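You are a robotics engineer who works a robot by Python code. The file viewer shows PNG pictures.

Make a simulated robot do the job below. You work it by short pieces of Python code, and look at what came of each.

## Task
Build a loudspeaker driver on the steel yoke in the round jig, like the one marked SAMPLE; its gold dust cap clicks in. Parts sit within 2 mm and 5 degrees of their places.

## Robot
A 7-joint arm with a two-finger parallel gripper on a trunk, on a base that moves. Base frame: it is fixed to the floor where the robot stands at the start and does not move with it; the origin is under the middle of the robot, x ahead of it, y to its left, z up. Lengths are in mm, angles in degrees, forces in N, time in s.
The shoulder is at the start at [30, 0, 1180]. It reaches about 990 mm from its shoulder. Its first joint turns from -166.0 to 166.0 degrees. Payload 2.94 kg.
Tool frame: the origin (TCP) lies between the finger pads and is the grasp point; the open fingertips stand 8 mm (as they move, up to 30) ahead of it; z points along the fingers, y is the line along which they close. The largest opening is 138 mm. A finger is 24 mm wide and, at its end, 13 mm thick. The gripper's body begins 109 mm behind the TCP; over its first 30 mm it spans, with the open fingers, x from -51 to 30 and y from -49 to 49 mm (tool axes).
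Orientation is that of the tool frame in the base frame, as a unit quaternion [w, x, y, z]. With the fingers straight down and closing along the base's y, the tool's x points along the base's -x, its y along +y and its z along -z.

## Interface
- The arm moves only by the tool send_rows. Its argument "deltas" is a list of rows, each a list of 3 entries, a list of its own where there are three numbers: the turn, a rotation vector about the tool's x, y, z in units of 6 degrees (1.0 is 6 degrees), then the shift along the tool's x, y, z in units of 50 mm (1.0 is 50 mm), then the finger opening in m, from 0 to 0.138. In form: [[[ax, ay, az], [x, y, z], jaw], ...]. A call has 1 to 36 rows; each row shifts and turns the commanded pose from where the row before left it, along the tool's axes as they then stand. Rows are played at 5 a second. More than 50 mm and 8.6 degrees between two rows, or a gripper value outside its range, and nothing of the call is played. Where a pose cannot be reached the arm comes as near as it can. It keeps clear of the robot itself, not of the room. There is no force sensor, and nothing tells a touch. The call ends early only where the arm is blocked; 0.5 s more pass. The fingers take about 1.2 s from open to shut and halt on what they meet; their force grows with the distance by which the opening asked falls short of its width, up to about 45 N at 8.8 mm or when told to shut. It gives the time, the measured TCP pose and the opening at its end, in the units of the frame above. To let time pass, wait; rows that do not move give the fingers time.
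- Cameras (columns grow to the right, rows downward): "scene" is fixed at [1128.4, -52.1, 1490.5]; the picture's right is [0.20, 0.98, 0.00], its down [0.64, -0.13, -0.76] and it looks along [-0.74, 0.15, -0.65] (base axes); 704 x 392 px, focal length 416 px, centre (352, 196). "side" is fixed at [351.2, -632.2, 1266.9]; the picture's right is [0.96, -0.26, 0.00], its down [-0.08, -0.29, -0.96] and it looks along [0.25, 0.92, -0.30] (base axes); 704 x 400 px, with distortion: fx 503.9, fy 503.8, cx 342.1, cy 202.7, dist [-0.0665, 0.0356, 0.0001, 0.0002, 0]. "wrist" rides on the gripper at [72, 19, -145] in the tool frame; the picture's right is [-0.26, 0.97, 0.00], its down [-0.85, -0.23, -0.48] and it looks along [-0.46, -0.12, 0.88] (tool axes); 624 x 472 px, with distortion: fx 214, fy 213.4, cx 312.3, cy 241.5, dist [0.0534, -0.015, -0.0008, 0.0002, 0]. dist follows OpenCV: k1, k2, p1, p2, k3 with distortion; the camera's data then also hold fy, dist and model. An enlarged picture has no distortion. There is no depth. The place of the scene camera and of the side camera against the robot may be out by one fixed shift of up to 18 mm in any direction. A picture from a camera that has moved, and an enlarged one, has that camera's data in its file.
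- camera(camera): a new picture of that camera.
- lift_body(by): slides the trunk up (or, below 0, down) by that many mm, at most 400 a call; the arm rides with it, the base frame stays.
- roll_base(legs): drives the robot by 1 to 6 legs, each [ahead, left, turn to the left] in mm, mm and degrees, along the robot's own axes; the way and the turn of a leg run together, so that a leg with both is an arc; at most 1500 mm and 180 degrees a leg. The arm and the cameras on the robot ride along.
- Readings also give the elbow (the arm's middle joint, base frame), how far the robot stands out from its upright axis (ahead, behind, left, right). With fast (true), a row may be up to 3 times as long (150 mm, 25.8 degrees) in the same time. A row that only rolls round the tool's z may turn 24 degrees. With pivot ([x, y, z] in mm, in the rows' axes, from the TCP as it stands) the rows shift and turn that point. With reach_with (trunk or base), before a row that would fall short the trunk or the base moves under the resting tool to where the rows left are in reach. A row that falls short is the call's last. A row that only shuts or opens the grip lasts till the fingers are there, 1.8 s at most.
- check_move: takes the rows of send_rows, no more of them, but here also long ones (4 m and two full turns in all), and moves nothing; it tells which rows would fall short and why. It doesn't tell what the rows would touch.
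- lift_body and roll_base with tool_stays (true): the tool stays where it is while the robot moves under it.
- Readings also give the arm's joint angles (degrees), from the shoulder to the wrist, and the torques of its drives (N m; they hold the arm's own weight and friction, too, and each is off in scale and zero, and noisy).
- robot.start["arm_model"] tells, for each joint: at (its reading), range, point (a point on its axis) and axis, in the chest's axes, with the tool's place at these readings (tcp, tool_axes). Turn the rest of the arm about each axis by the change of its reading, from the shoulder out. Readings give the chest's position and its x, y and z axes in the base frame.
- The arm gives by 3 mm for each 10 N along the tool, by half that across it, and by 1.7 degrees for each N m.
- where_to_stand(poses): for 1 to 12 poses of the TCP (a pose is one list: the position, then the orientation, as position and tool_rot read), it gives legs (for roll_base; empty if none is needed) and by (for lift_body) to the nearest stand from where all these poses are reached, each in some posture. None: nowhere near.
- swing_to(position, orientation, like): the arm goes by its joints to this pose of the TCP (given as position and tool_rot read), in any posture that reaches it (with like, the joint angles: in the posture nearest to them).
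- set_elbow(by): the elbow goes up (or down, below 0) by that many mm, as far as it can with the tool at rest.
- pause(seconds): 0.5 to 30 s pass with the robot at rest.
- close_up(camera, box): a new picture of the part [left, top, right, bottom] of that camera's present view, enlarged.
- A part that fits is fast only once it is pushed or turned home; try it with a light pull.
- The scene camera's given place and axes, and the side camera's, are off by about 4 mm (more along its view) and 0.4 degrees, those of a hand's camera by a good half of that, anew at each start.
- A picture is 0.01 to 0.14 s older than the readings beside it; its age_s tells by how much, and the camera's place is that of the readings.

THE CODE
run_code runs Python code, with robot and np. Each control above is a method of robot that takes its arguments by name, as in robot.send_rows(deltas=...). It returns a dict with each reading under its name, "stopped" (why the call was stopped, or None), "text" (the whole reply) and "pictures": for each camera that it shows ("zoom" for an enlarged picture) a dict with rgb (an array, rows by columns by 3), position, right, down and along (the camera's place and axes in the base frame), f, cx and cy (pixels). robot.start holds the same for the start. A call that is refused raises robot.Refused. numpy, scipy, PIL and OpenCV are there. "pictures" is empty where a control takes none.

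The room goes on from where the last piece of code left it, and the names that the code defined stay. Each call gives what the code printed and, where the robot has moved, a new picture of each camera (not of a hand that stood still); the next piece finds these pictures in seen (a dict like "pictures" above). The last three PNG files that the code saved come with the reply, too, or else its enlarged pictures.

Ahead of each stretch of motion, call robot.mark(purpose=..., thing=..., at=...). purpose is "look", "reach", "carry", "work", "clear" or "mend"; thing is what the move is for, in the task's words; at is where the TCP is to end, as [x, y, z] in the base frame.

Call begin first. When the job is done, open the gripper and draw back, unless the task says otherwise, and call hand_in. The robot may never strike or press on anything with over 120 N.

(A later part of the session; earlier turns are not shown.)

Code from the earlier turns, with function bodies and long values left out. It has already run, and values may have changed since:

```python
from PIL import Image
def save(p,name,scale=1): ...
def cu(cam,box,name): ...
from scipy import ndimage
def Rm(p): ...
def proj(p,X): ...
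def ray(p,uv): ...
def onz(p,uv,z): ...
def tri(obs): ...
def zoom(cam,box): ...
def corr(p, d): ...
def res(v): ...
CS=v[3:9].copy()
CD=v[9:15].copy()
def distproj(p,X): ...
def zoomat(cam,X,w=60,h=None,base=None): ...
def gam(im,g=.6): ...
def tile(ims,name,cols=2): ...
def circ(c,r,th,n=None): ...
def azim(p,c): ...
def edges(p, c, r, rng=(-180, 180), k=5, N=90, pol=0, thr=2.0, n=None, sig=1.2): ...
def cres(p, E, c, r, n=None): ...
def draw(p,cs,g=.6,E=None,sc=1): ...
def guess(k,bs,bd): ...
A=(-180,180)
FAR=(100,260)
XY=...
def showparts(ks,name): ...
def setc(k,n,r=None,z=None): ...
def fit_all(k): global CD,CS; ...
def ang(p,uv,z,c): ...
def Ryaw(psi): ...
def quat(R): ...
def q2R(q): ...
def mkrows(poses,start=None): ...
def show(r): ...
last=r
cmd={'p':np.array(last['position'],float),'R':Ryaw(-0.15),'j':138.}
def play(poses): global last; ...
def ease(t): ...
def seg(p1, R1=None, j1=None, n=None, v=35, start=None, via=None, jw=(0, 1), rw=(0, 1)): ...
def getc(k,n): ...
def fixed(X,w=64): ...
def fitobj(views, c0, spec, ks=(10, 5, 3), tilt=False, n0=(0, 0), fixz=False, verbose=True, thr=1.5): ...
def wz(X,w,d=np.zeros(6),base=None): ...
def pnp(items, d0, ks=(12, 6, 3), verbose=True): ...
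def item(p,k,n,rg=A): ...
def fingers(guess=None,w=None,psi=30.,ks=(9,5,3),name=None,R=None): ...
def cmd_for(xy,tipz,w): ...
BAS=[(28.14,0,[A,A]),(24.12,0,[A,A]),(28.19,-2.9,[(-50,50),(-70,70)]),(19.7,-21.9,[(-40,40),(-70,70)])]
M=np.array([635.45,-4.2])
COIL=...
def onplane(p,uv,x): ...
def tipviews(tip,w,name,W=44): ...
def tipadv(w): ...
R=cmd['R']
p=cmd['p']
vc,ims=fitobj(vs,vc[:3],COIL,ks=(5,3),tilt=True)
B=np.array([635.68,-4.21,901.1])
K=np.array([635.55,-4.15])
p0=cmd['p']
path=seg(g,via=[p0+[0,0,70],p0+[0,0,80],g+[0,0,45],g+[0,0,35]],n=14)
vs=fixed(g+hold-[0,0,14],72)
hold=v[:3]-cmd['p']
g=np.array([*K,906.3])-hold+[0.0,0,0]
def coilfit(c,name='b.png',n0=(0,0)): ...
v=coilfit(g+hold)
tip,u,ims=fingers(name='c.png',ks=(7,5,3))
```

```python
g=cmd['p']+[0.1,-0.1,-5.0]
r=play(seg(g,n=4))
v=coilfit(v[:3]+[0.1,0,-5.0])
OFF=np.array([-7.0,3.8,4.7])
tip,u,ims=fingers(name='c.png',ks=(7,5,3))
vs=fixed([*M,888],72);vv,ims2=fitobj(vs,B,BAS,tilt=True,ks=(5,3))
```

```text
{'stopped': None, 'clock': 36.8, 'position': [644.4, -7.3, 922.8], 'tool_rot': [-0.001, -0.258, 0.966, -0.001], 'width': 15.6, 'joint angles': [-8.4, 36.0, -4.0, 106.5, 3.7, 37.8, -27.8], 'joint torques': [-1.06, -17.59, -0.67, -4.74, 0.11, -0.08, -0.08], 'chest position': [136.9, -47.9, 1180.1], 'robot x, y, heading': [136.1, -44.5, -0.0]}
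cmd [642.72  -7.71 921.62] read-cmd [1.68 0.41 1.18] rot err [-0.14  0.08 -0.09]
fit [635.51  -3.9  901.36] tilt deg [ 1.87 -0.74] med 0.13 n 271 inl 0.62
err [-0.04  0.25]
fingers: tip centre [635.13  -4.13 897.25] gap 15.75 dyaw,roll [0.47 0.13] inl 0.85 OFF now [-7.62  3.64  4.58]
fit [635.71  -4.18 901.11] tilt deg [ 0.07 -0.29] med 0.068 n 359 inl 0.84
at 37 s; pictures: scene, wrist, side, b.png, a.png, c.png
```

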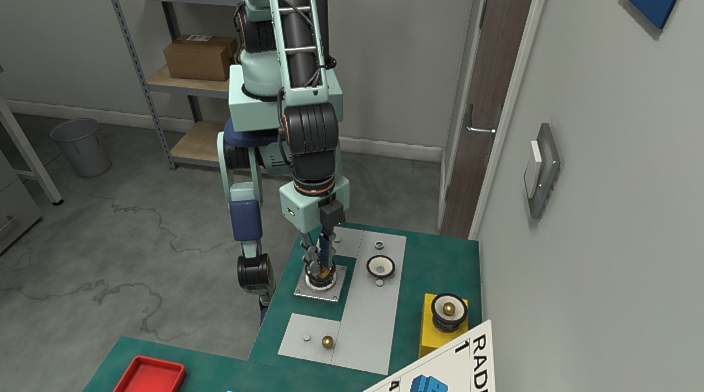

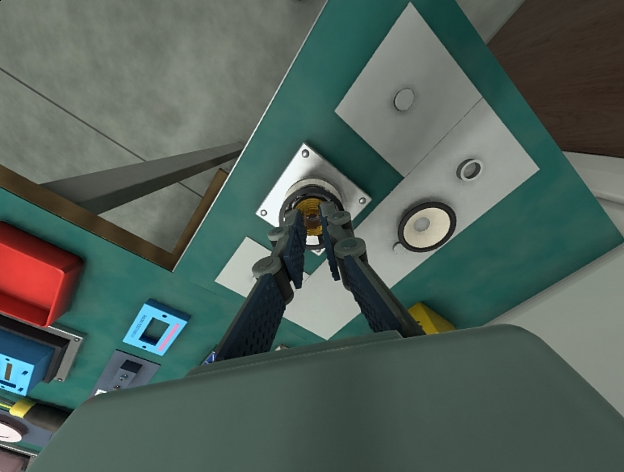

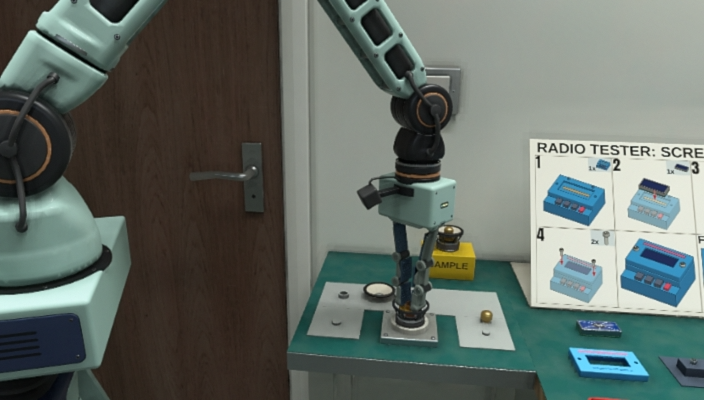

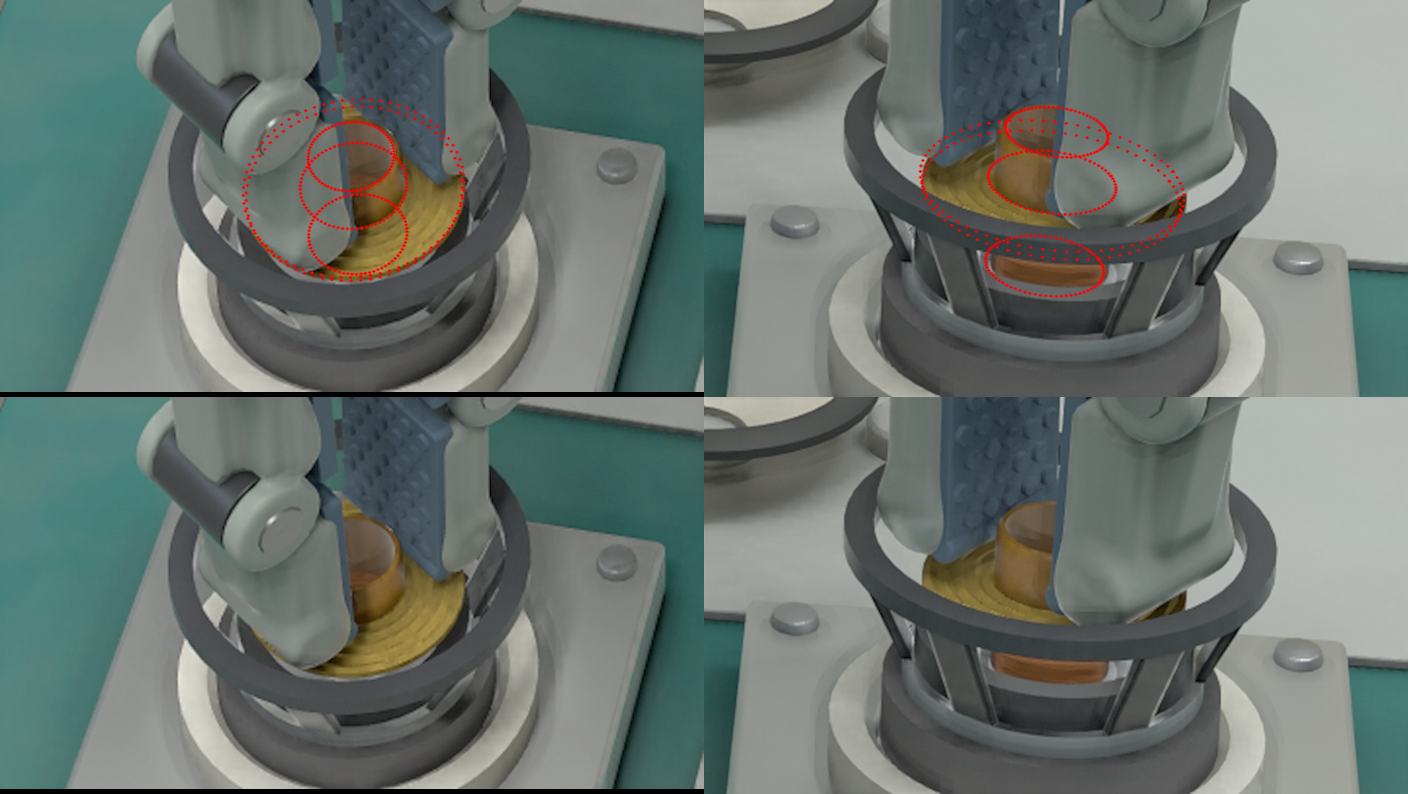

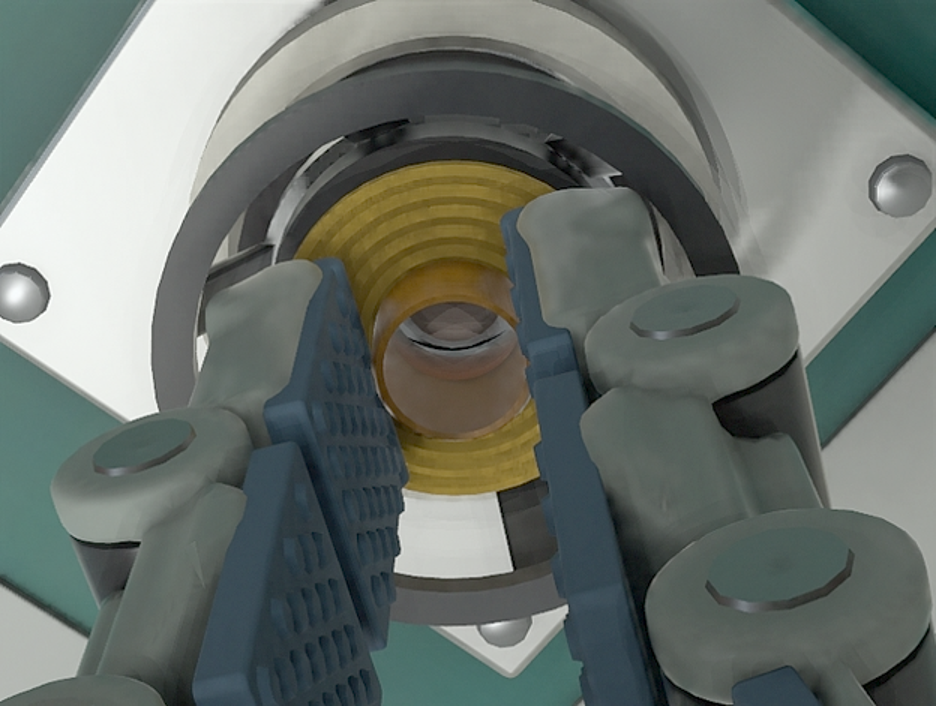

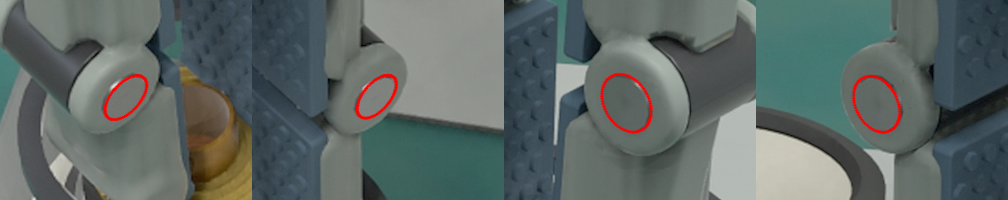

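```python
p0=cmd['p'];R=cmd['R']
robot.mark(purpose='clear',thing='voice coil with spider',at=[float(p0[0]),float(p0[1]),float(p0[2]+20)])
r=play([(p0,R,18.8)])
v=coilfit([*K,896.3])
vs=fixed([*M,888],72);vv,ims2=fitobj(vs,B,BAS,tilt=True,ks=(5,3))
```

```text
{'stopped': None, 'clock': 37.4, 'position': [644.4, -7.5, 923.3], 'tool_rot': [0.0, -0.258, 0.966, -0.001], 'width': 18.8, 'joint angles': [-8.4, 35.9, -4.0, 106.5, 3.7, 37.8, -27.8], 'joint torques': [-1.55, -17.17, -0.87, -4.61, -0.01, 0.02, 0.0], 'chest position': [136.8, -48.0, 1180.1], 'robot x, y, heading': [136.1, -44.6, -0.0]}
cmd [642.72  -7.71 921.62] read-cmd [1.68 0.21 1.68] rot err [-0.11 -0.03 -0.09]
fit [635.11  -4.25 896.18] tilt deg [ 0.2  -0.41] med 0.099 n 263 inl 0.63
err [-0.44 -0.1 ]
fit [635.28  -4.3  901.15] tilt deg [ 0.12 -0.5 ] med 0.062 n 363 inl 0.82
at 37 s; pictures: scene, wrist, side, b.png, a.png
```

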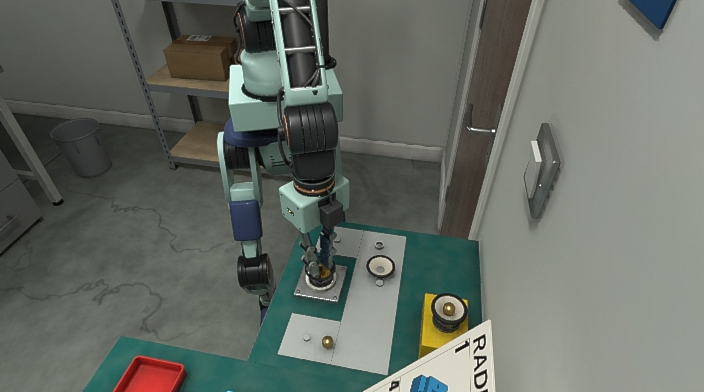

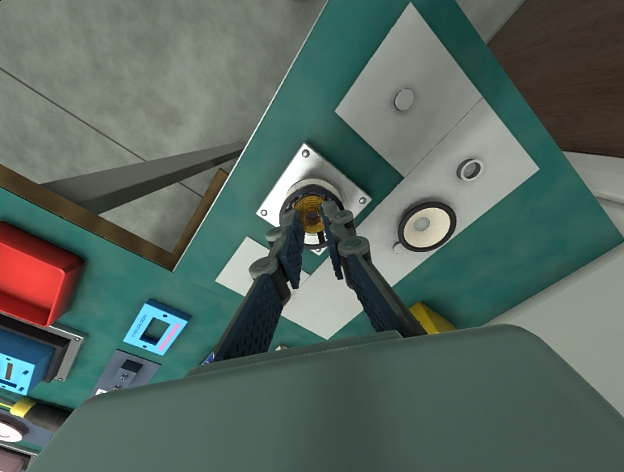

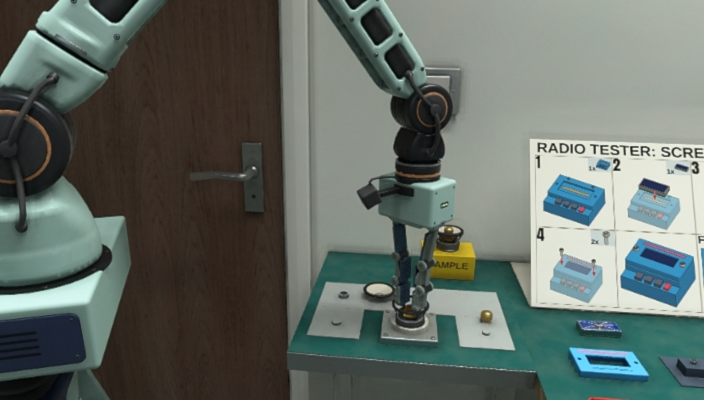

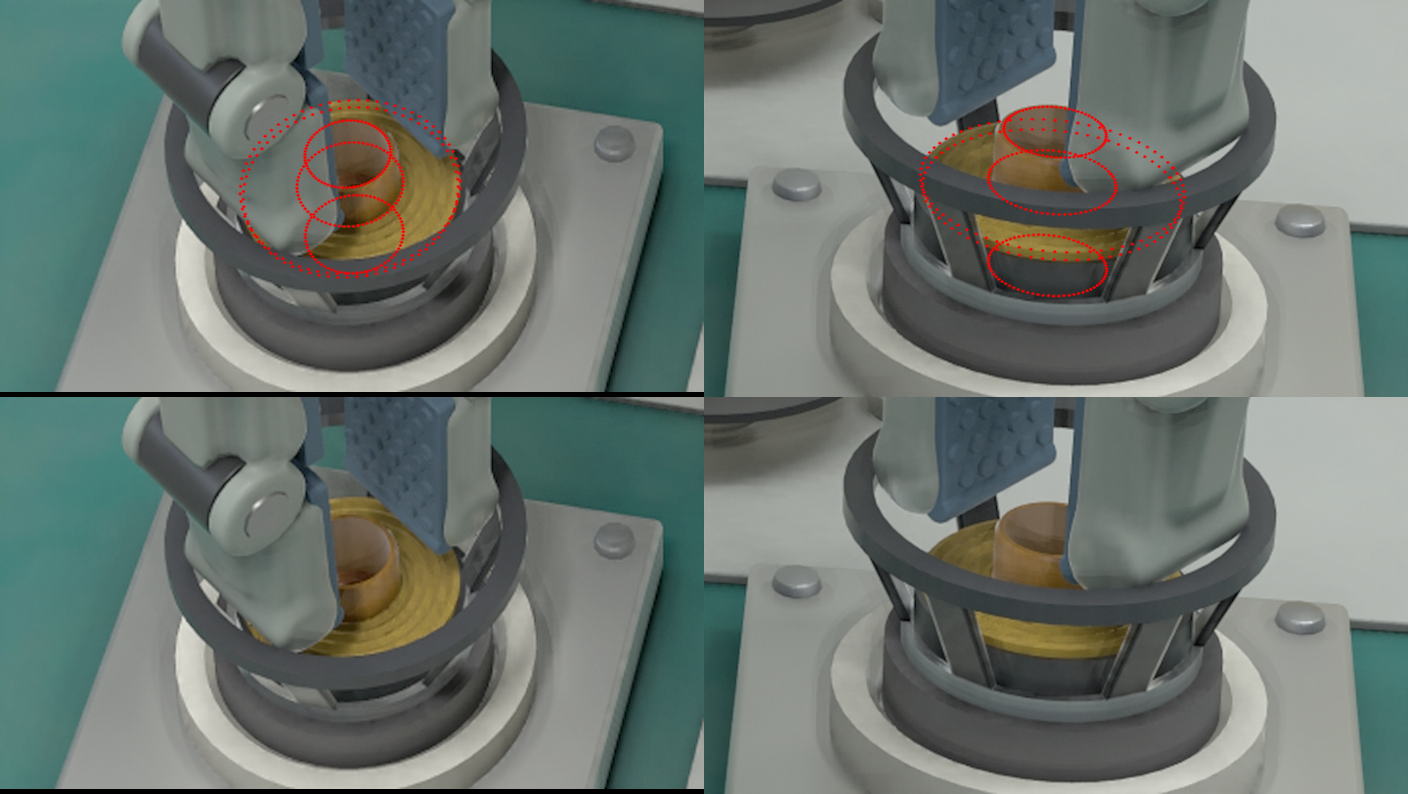

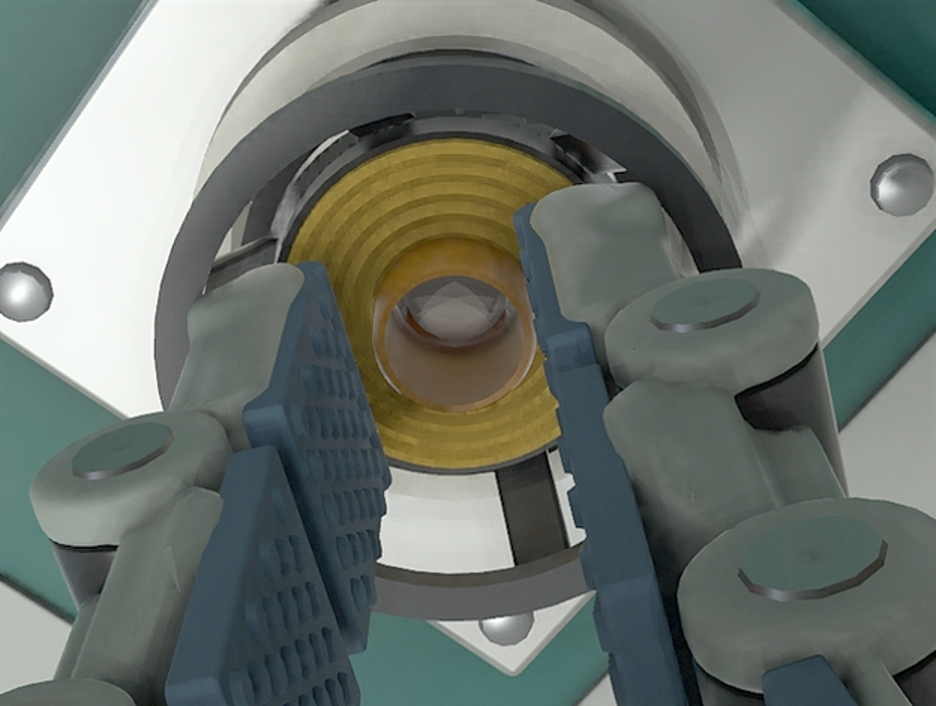

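```python
CONE=[(22.2,0,[A,FAR]),(27.96,0.53,[A,[(-120,-60),(60,120)]]),(8.31,-10.7,[(120,240),(140,220)])]
vs=fixed([*XY['cone'],864],72);vk,ims=fitobj(vs,[*XY['cone'],867.92],CONE,ks=(7,4,3),tilt=True)
p0=cmd['p'];R=cmd['R']
OFF=np.array([-6.2,2.4,4.7])
g=cmd_for(vk[:2],878,68)
first=[(p0+[0,0,0.5],R,15.5),(p0+[0,0,3],R,15.5),(p0+[0,0,9],R,15.5)]
robot.mark(purpose='reach',thing='cone',at=[float(g[0]),float(g[1]),float(g[2]-13)])
s=first[-1]
path=first+seg(g,None,68,start=s,via=[s[0]+[0,0,25],s[0]+[0,30,30],g+[0,0,45]],n=9,jw=(.25,.8))
r=play(path)
tip,u,ims=fingers(name='a.png')
vs=fixed([*vk[:2],866],72);vk,ims=fitobj(vs,vk[:3],CONE,ks=(7,4,3),tilt=True)
vs=fixed([*M,888],72);vv,ims2=fitobj(vs,B,BAS,tilt=True,ks=(5,3));B=vv[:3].copy()
vc,ims3=fitobj(vs,[*K,896.2],COIL[:4],tilt=True,ks=(5,3));tile(ims+ims3,'c.png')
```

```text
fit [627.79 113.58 867.97] tilt deg [-0.15  0.11] med 0.04 n 305 inl 0.95
{'stopped': None, 'clock': 40.4, 'position': [634.3, 113.2, 902.6], 'tool_rot': [-0.001, -0.26, 0.966, -0.002], 'width': 68.5, 'joint angles': [-21.8, 40.1, -3.0, 102.9, 2.8, 37.2, -13.0], 'joint torques': [-0.96, -18.78, -0.59, -4.71, 0.14, -0.09, -0.09], 'chest position': [136.8, -47.9, 1180.1], 'robot x, y, heading': [136.1, -44.6, -0.0]}
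cmd [633.99 111.18 901.69] read-cmd [0.31 2.02 0.91] rot err [-0.25  0.05  0.13]
fingers: tip centre [627.2  114.46 877.81] gap 71.21 dyaw,roll [0.69 0.02] inl 0.79 OFF now [-6.79  3.29  4.45]
fit [627.75 113.63 867.93] tilt deg [-0.15  0.23] med 0.035 n 250 inl 0.88
fit [635.15  -4.24 901.06] tilt deg [ 0.06 -0.13] med 0.043 n 458 inl 0.91
fit [635.03  -4.22 896.18] tilt deg [ 0.17 -0.18] med 0.048 n 366 inl 0.84
at 40 s; pictures: scene, wrist, side, a.png, c.png
```

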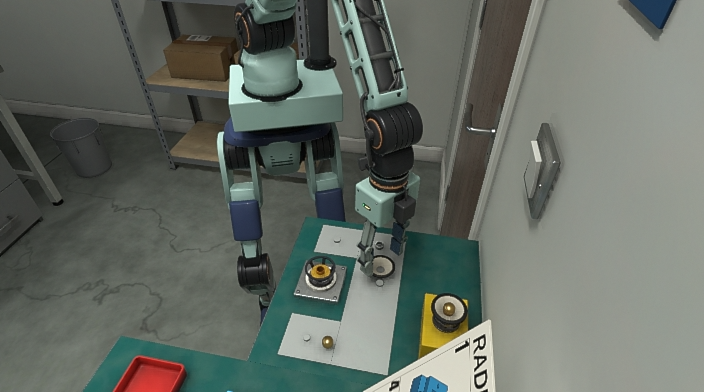

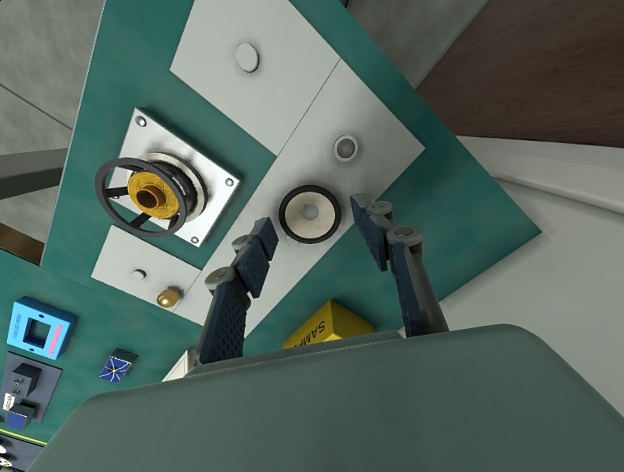

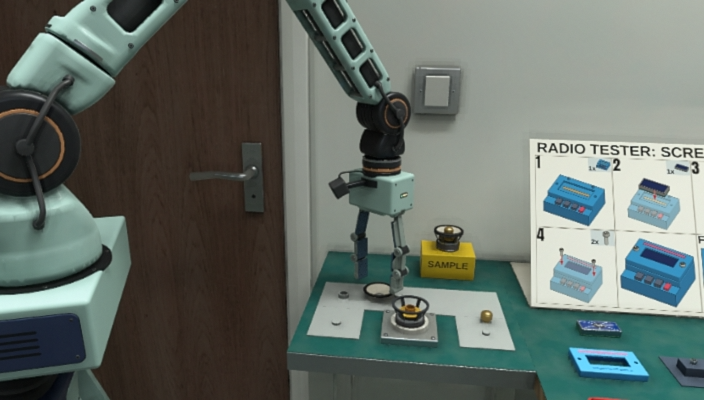

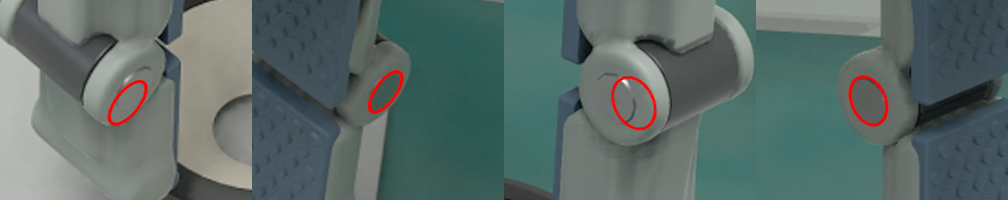

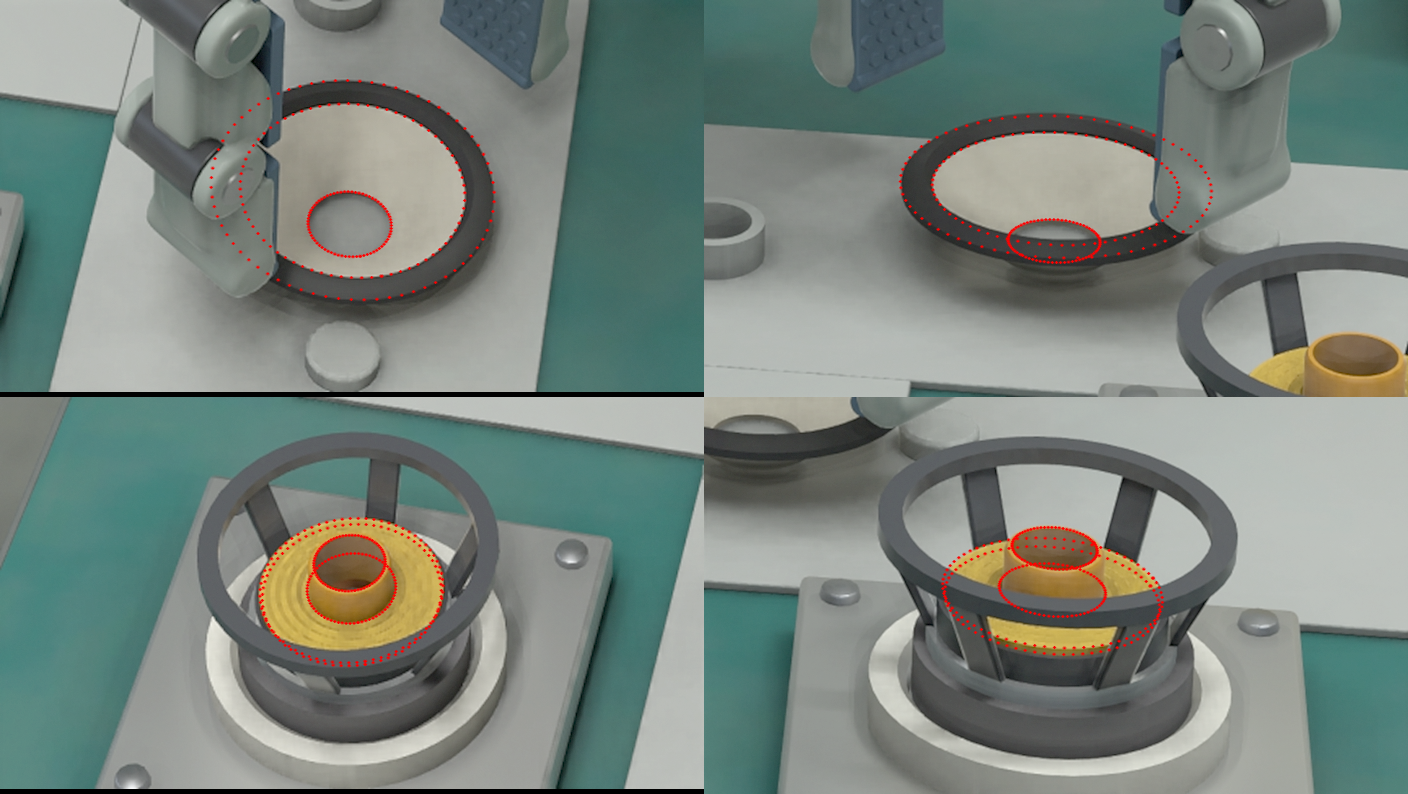

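```python
_fingers=fingers
def fingers2(name='a.png'):
    w=last['width'];R=cmd['R'];O=cmd['p']+OFF
    c0=O+R@[0,0,tipadv(w)-37.5];hs=w/2+13.4
    sg=[(sx,sy) for sx in(-1,1) for sy in(-1,1)]
    P=[c0+R@[sx*13.45,sy*hs,0] for sx,sy in sg]
    pics=[corr(zoomat('scene',X,64),CS) if s[0]<0 else corr(zoomat('side',X,66),CD) for X,s in zip(P,sg)]
    th=np.linspace(0,2*np.pi,36,endpoint=False);ring=4.15*(np.cos(th)[:,None]*R[:,1]+np.sin(th)[:,None]*R[:,2])
    gr=np.arange(-3.5,3.6,.25);D=np.stack(np.meshgrid(gr,gr,gr,indexing='ij'),-1).reshape(-1,3);sc=np.zeros(len(D))
    for p,X in zip(pics,P):
        g=ndimage.gaussian_filter(gam(p['rgb']).astype(float),(1.2,1.2,0));gy,gx=np.gradient(g,axis=(0,1))
        uv=proj(p,X+ring);t=np.roll(uv,-1,0)-np.roll(uv,1,0);n=np.c_[t[:,1],-t[:,0]];n/=np.linalg.norm(n,axis=1)[:,None]
        U=np.round(uv[None]+(proj(p,X+D)-proj(p,X))[:,None]-.5).astype(int)
        m=np.linalg.norm(gx[U[...,1],U[...,0]]*n[None,:,0,None]+gy[U[...,1],U[...,0]]*n[None,:,1,None],axis=-1)
        sc+=np.minimum(m,4).mean(1)
    d=D[np.argmax(sc)];print('coarse OFF',OFF+d,round(sc.max(),2))
    return _fingers(guess=O+d,name=name,ks=(3,2.5))
tip,u,ims=fingers2()
```

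```text
coarse OFF [-7.95  4.15  4.45] 12.93
fingers: tip centre [626.12 115.19 877.92] gap 68.39 dyaw,roll [0.11 0.02] inl 0.98 OFF now [-7.87  4.03  4.56]
at 40 s; pictures: a.png
```

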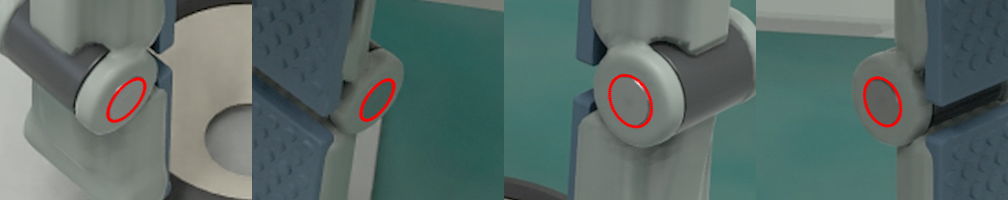

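```python
OFF=np.array([-7.87,4.03,4.56])
g=cmd['p']+np.array([vk[0],vk[1],865.2])-tip
r=play(seg(g,via=[[g[0],g[1],cmd['p'][2]-3]],n=4))
tip,u,ims=fingers2()
vs=fixed([*vk[:2],866],72);vk,ims=fitobj(vs,vk[:3],CONE,ks=(7,4,3),tilt=True);tile(ims,'b.png')
```

```text
{'stopped': None, 'clock': 41.5, 'position': [635.9, 111.3, 889.7], 'tool_rot': [-0.001, -0.26, 0.966, -0.001], 'width': 68.5, 'joint angles': [-21.3, 41.7, -2.8, 102.6, 2.9, 36.0, -13.4], 'joint torques': [-1.4, -17.98, -0.48, -5.03, 0.07, -0.1, -0.02], 'chest position': [136.8, -48.0, 1180.1], 'robot x, y, heading': [136.1, -44.6, -0.0]}
cmd [635.61 109.62 888.97] read-cmd [0.29 1.68 0.73] rot err [-0.14  0.08  0.13]
coarse OFF [-7.62  3.28  5.31] 13.13
fingers: tip centre [628.01 113.05 865.98] gap 68.28 dyaw,roll [ 0.03 -0.17] inl 0.94 OFF now [-7.55  3.36  5.35]
fit [627.75 113.63 867.95] tilt deg [-0.13  0.28] med 0.035 n 262 inl 0.88
at 41 s; pictures: scene, wrist, side, a.png, b.png
```

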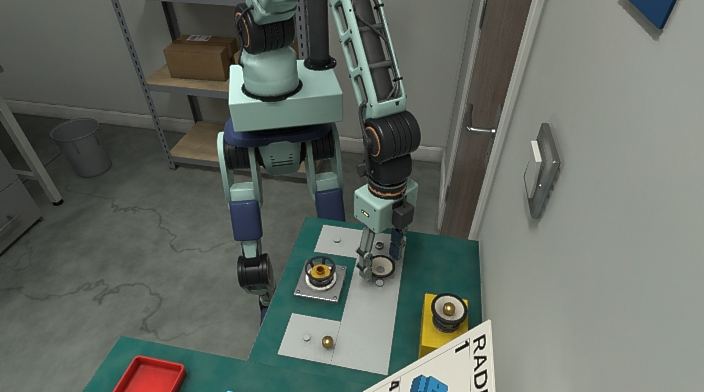

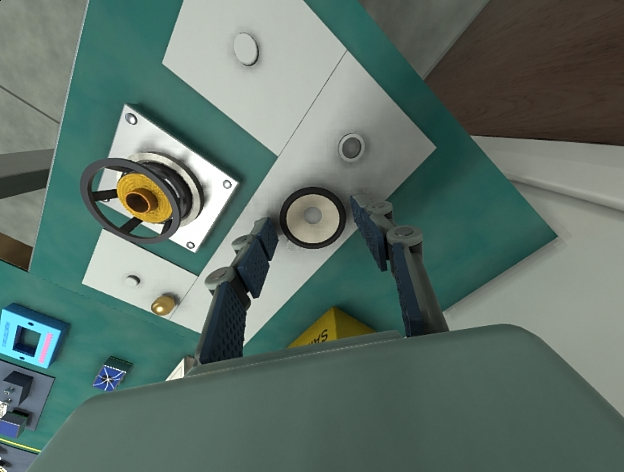

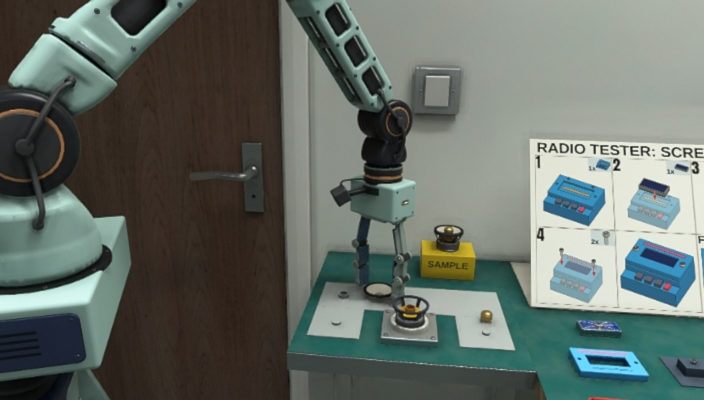

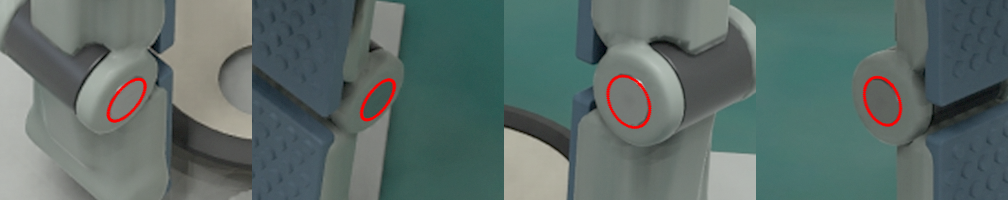

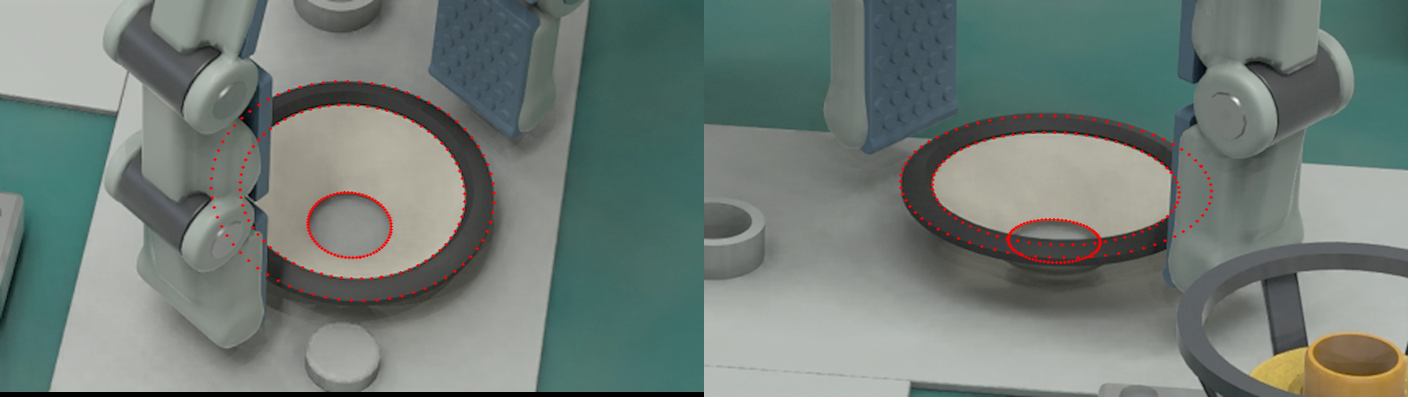

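```python
p=cmd['p']+[-0.1,0.3,-1.0];R=cmd['R']
r=play([(p,R,63),(p,R,59),(p,R,55.5),(p,R,52)])
OFF=np.array([-7.55,3.4,5.2])
tip,u,ims=fingers2()
vs=fixed([*vk[:2],866],72);vk,ims=fitobj(vs,vk[:3],CONE,ks=(7,4,3),tilt=True);tile(ims+[gam(p['rgb']) for p in vs],'b.png')
```

```text
{'stopped': None, 'clock': 42.7, 'position': [637.2, 112.4, 889.3], 'tool_rot': [0.0, -0.26, 0.966, -0.002], 'width': 56.3, 'joint angles': [-21.3, 41.8, -2.8, 102.6, 2.9, 35.8, -13.4], 'joint torques': [-1.42, -18.33, -0.61, -4.58, 0.08, 0.01, -0.08], 'chest position': [136.8, -48.0, 1180.1], 'robot x, y, heading': [136.1, -44.6, -0.0]}
cmd [635.51 109.92 887.97] read-cmd [1.69 2.48 1.33] rot err [-0.22 -0.06  0.13]
coarse OFF [-7.3  2.9  5.2] 12.16
fingers: tip centre [628.26 112.9  863.86] gap 55.79 dyaw,roll [0.01 0.15] inl 0.97 OFF now [-7.29  3.05  5.32]
fit [627.91 113.39 867.95] tilt deg [-0.15  0.28] med 0.037 n 248 inl 0.84
at 43 s; pictures: scene, wrist, side, a.png, b.png
```

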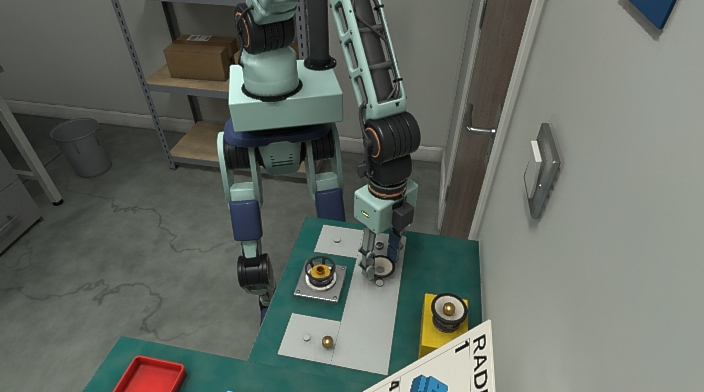

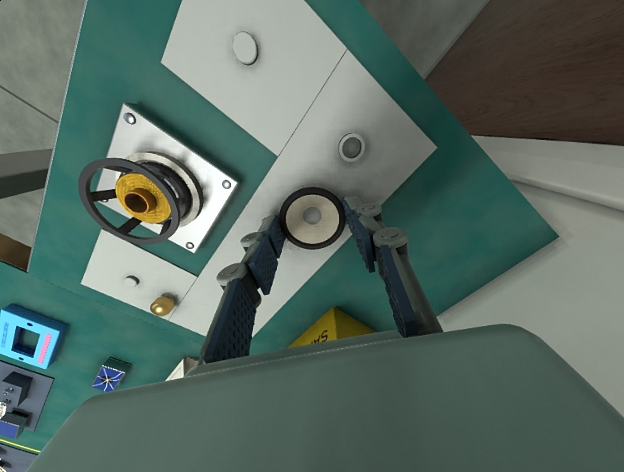

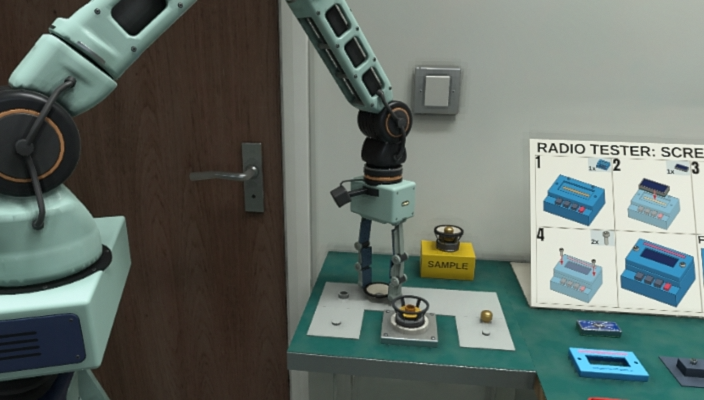

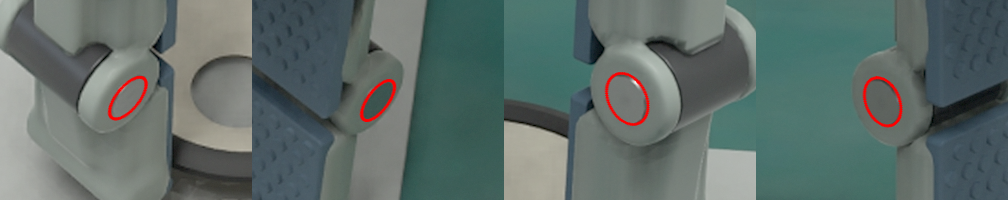

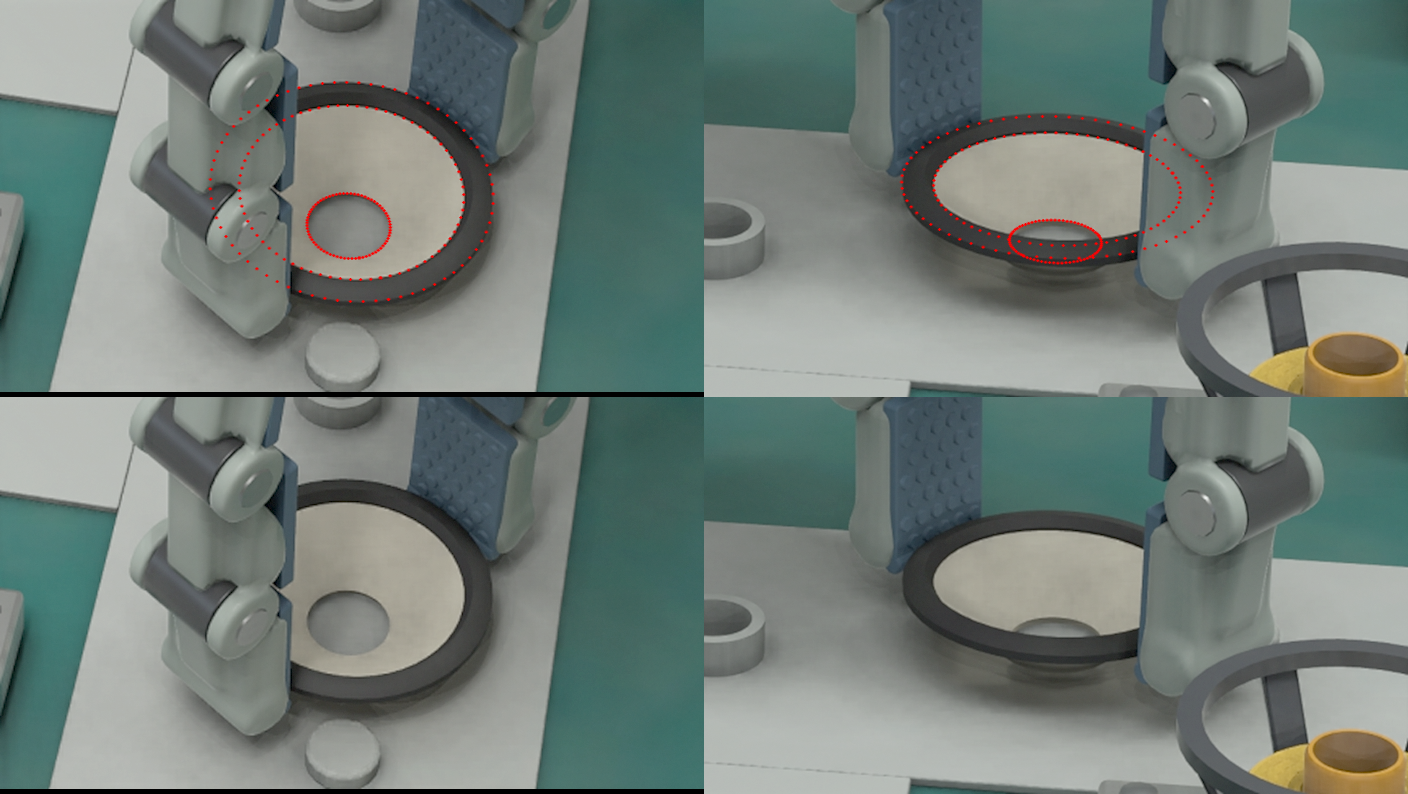

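```python
K=np.array([635.08,-4.22])
hold=vk[:3]-cmd['p'];print(hold)
hold=np.array([-7.2,3.9,-20.4])
g=np.array([*K,914.5])-hold
p0=cmd['p']
path=seg(g,via=[p0+[0,0,60],p0+[0,0,72],g+[0,0,28],g+[0,0,24]],n=12)
for P,_,_ in path: print(round(np.hypot(*((P+hold)[:2]-K)),1),round((P+hold)[2]-12.3,1),end=' | ')
robot.mark(purpose='carry',thing='cone',at=[float(g[0]),float(g[1]),float(g[2]-9)])
r=play(path)
CONE2=CONE[:2]
vs=fixed(g+hold-[0,0,10],72);v,ims=fitobj(vs,g+hold,CONE2,tilt=True);tile(ims+[gam(p['rgb']) for p in vs],'b.png');print('err',v[:2]-K,'neck err',v[:2]-12*v[3:5]-K)
w=zoom('wrist',[262,180,366,259]);Image.fromarray(gam(w['rgb'])).save('a.png')
```

```text
[ -7.6    3.48 -20.02]
118.2 858.7 | 118.1 868.4 | 116.9 882.8 | 110.8 899.8 | 95.4 913.2 | 74.8 920.4 | 53.2 923.7 | 32.5 924.3 | 14.5 922.1 | 2.3 914.9 | 0.0 905.7 | 0.0 902.2 | {'stopped': None, 'clock': 45.5, 'position': [643.9, -6.1, 934.5], 'tool_rot': [0.0, -0.26, 0.966, -0.002], 'width': 56.3, 'joint angles': [-9.1, 34.4, -4.7, 106.4, 3.9, 39.3, -28.0], 'joint torques': [-1.92, -17.7, -0.94, -4.89, 0.0, -0.06, -0.03], 'chest position': [136.9, -47.9, 1179.7], 'robot x, y, heading': [136.1, -44.6, -0.0]}
cmd [642.28  -8.12 934.9 ] read-cmd [ 1.62  2.02 -0.4 ] rot err [-0.22 -0.06  0.13]
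fit [634.88  -3.43 913.72] tilt deg [-0.15  0.23] med 0.045 n 213 inl 0.84
err [-0.2   0.79] neck err [-0.17  0.75]
at 45 s; pictures: scene, wrist, side, b.png, a.png
```

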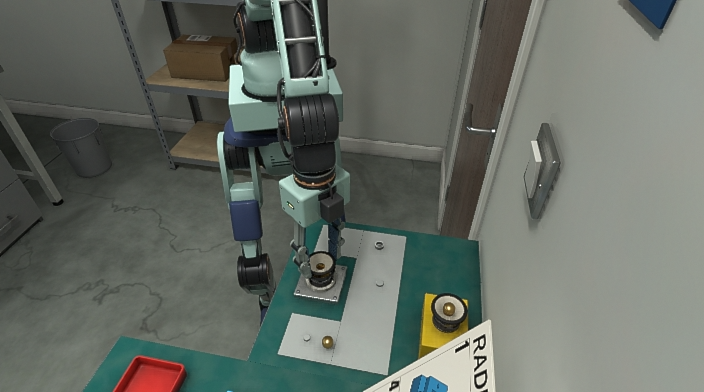

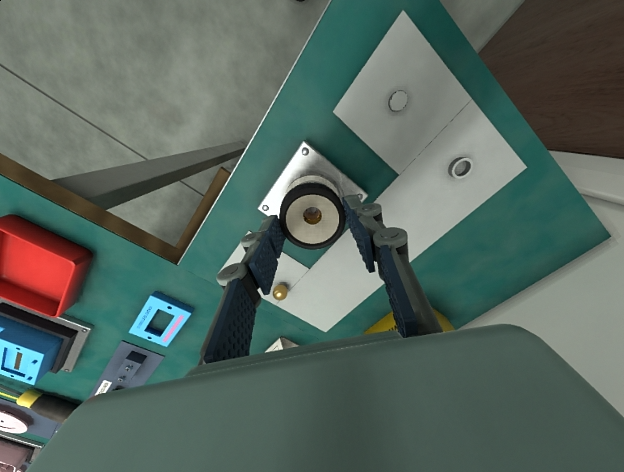

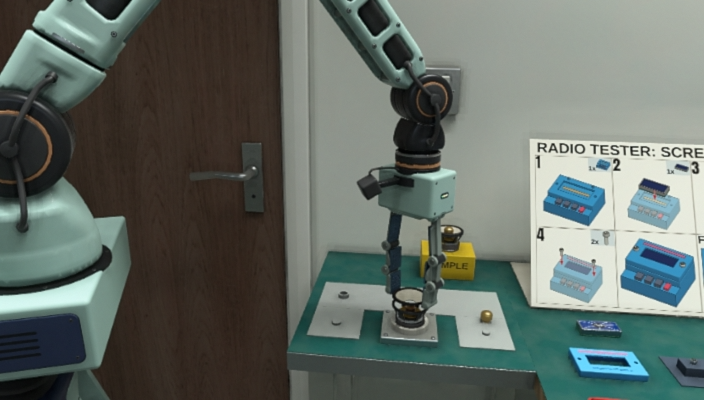

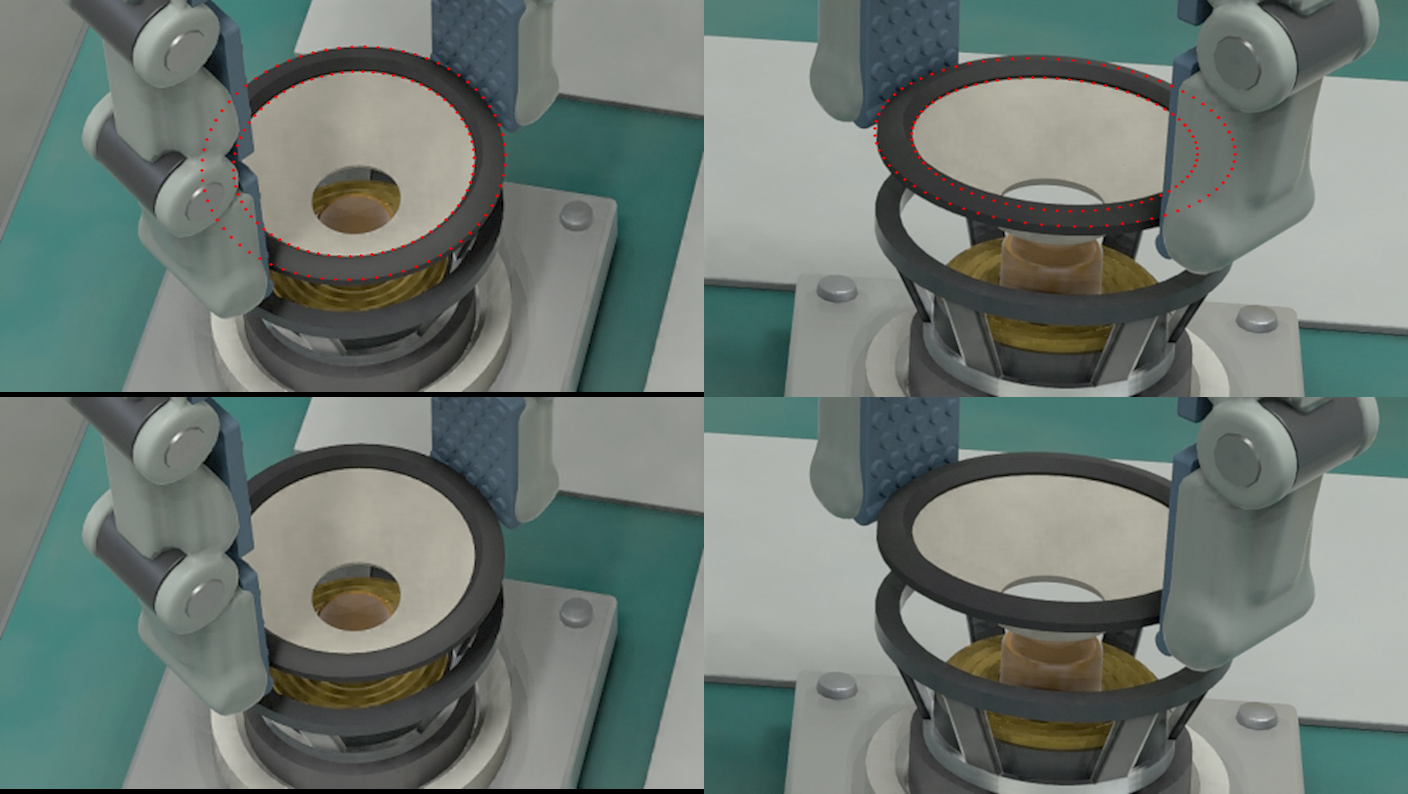

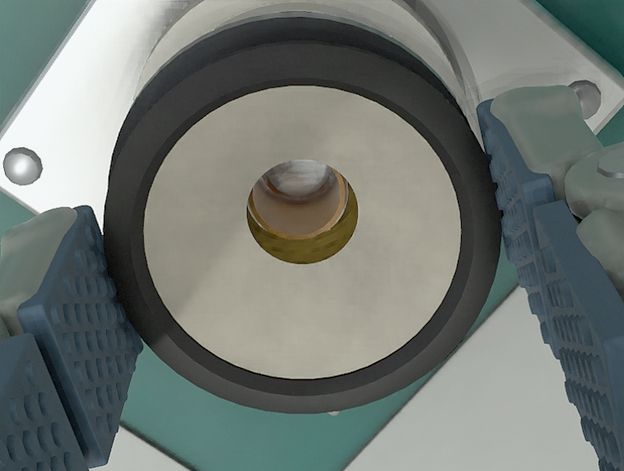

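```python
hold=v[:3]-cmd['p']
g=np.array([*K,904.7])-hold
r=play(seg(g,via=[[g[0],g[1],cmd['p'][2]-1],[g[0],g[1],cmd['p'][2]-3]],n=6))
vs=fixed(g+hold-[0,0,8],72);v,ims=fitobj(vs,g+hold,CONE2,tilt=True,ks=(7,4,3));tile(ims+[gam(p['rgb']) for p in vs],'b.png');print('err',v[:2]-K,'neck err',v[:2]-12*v[3:5]-K)
w=zoom('wrist',[262,180,366,259]);Image.fromarray(gam(w['rgb'])).save('a.png')
```

```text
{'stopped': None, 'clock': 46.9, 'position': [644.1, -7.9, 926.7], 'tool_rot': [-0.001, -0.26, 0.966, -0.001], 'width': 56.3, 'joint angles': [-8.8, 35.5, -4.5, 106.4, 4.0, 38.3, -28.2], 'joint torques': [-0.73, -16.93, -0.56, -4.4, 0.1, -0.07, -0.1], 'chest position': [136.8, -47.9, 1179.8], 'robot x, y, heading': [136.1, -44.5, -0.0]}
cmd [642.48  -8.91 925.88] read-cmd [1.62 1.01 0.82] rot err [-0.14  0.08  0.13]
fit [635.29  -4.48 904.98] tilt deg [-0.1   0.15] med 0.043 n 216 inl 0.82
err [ 0.21 -0.26] neck err [ 0.23 -0.3 ]
at 47 s; pictures: scene, wrist, side, b.png, a.png
```

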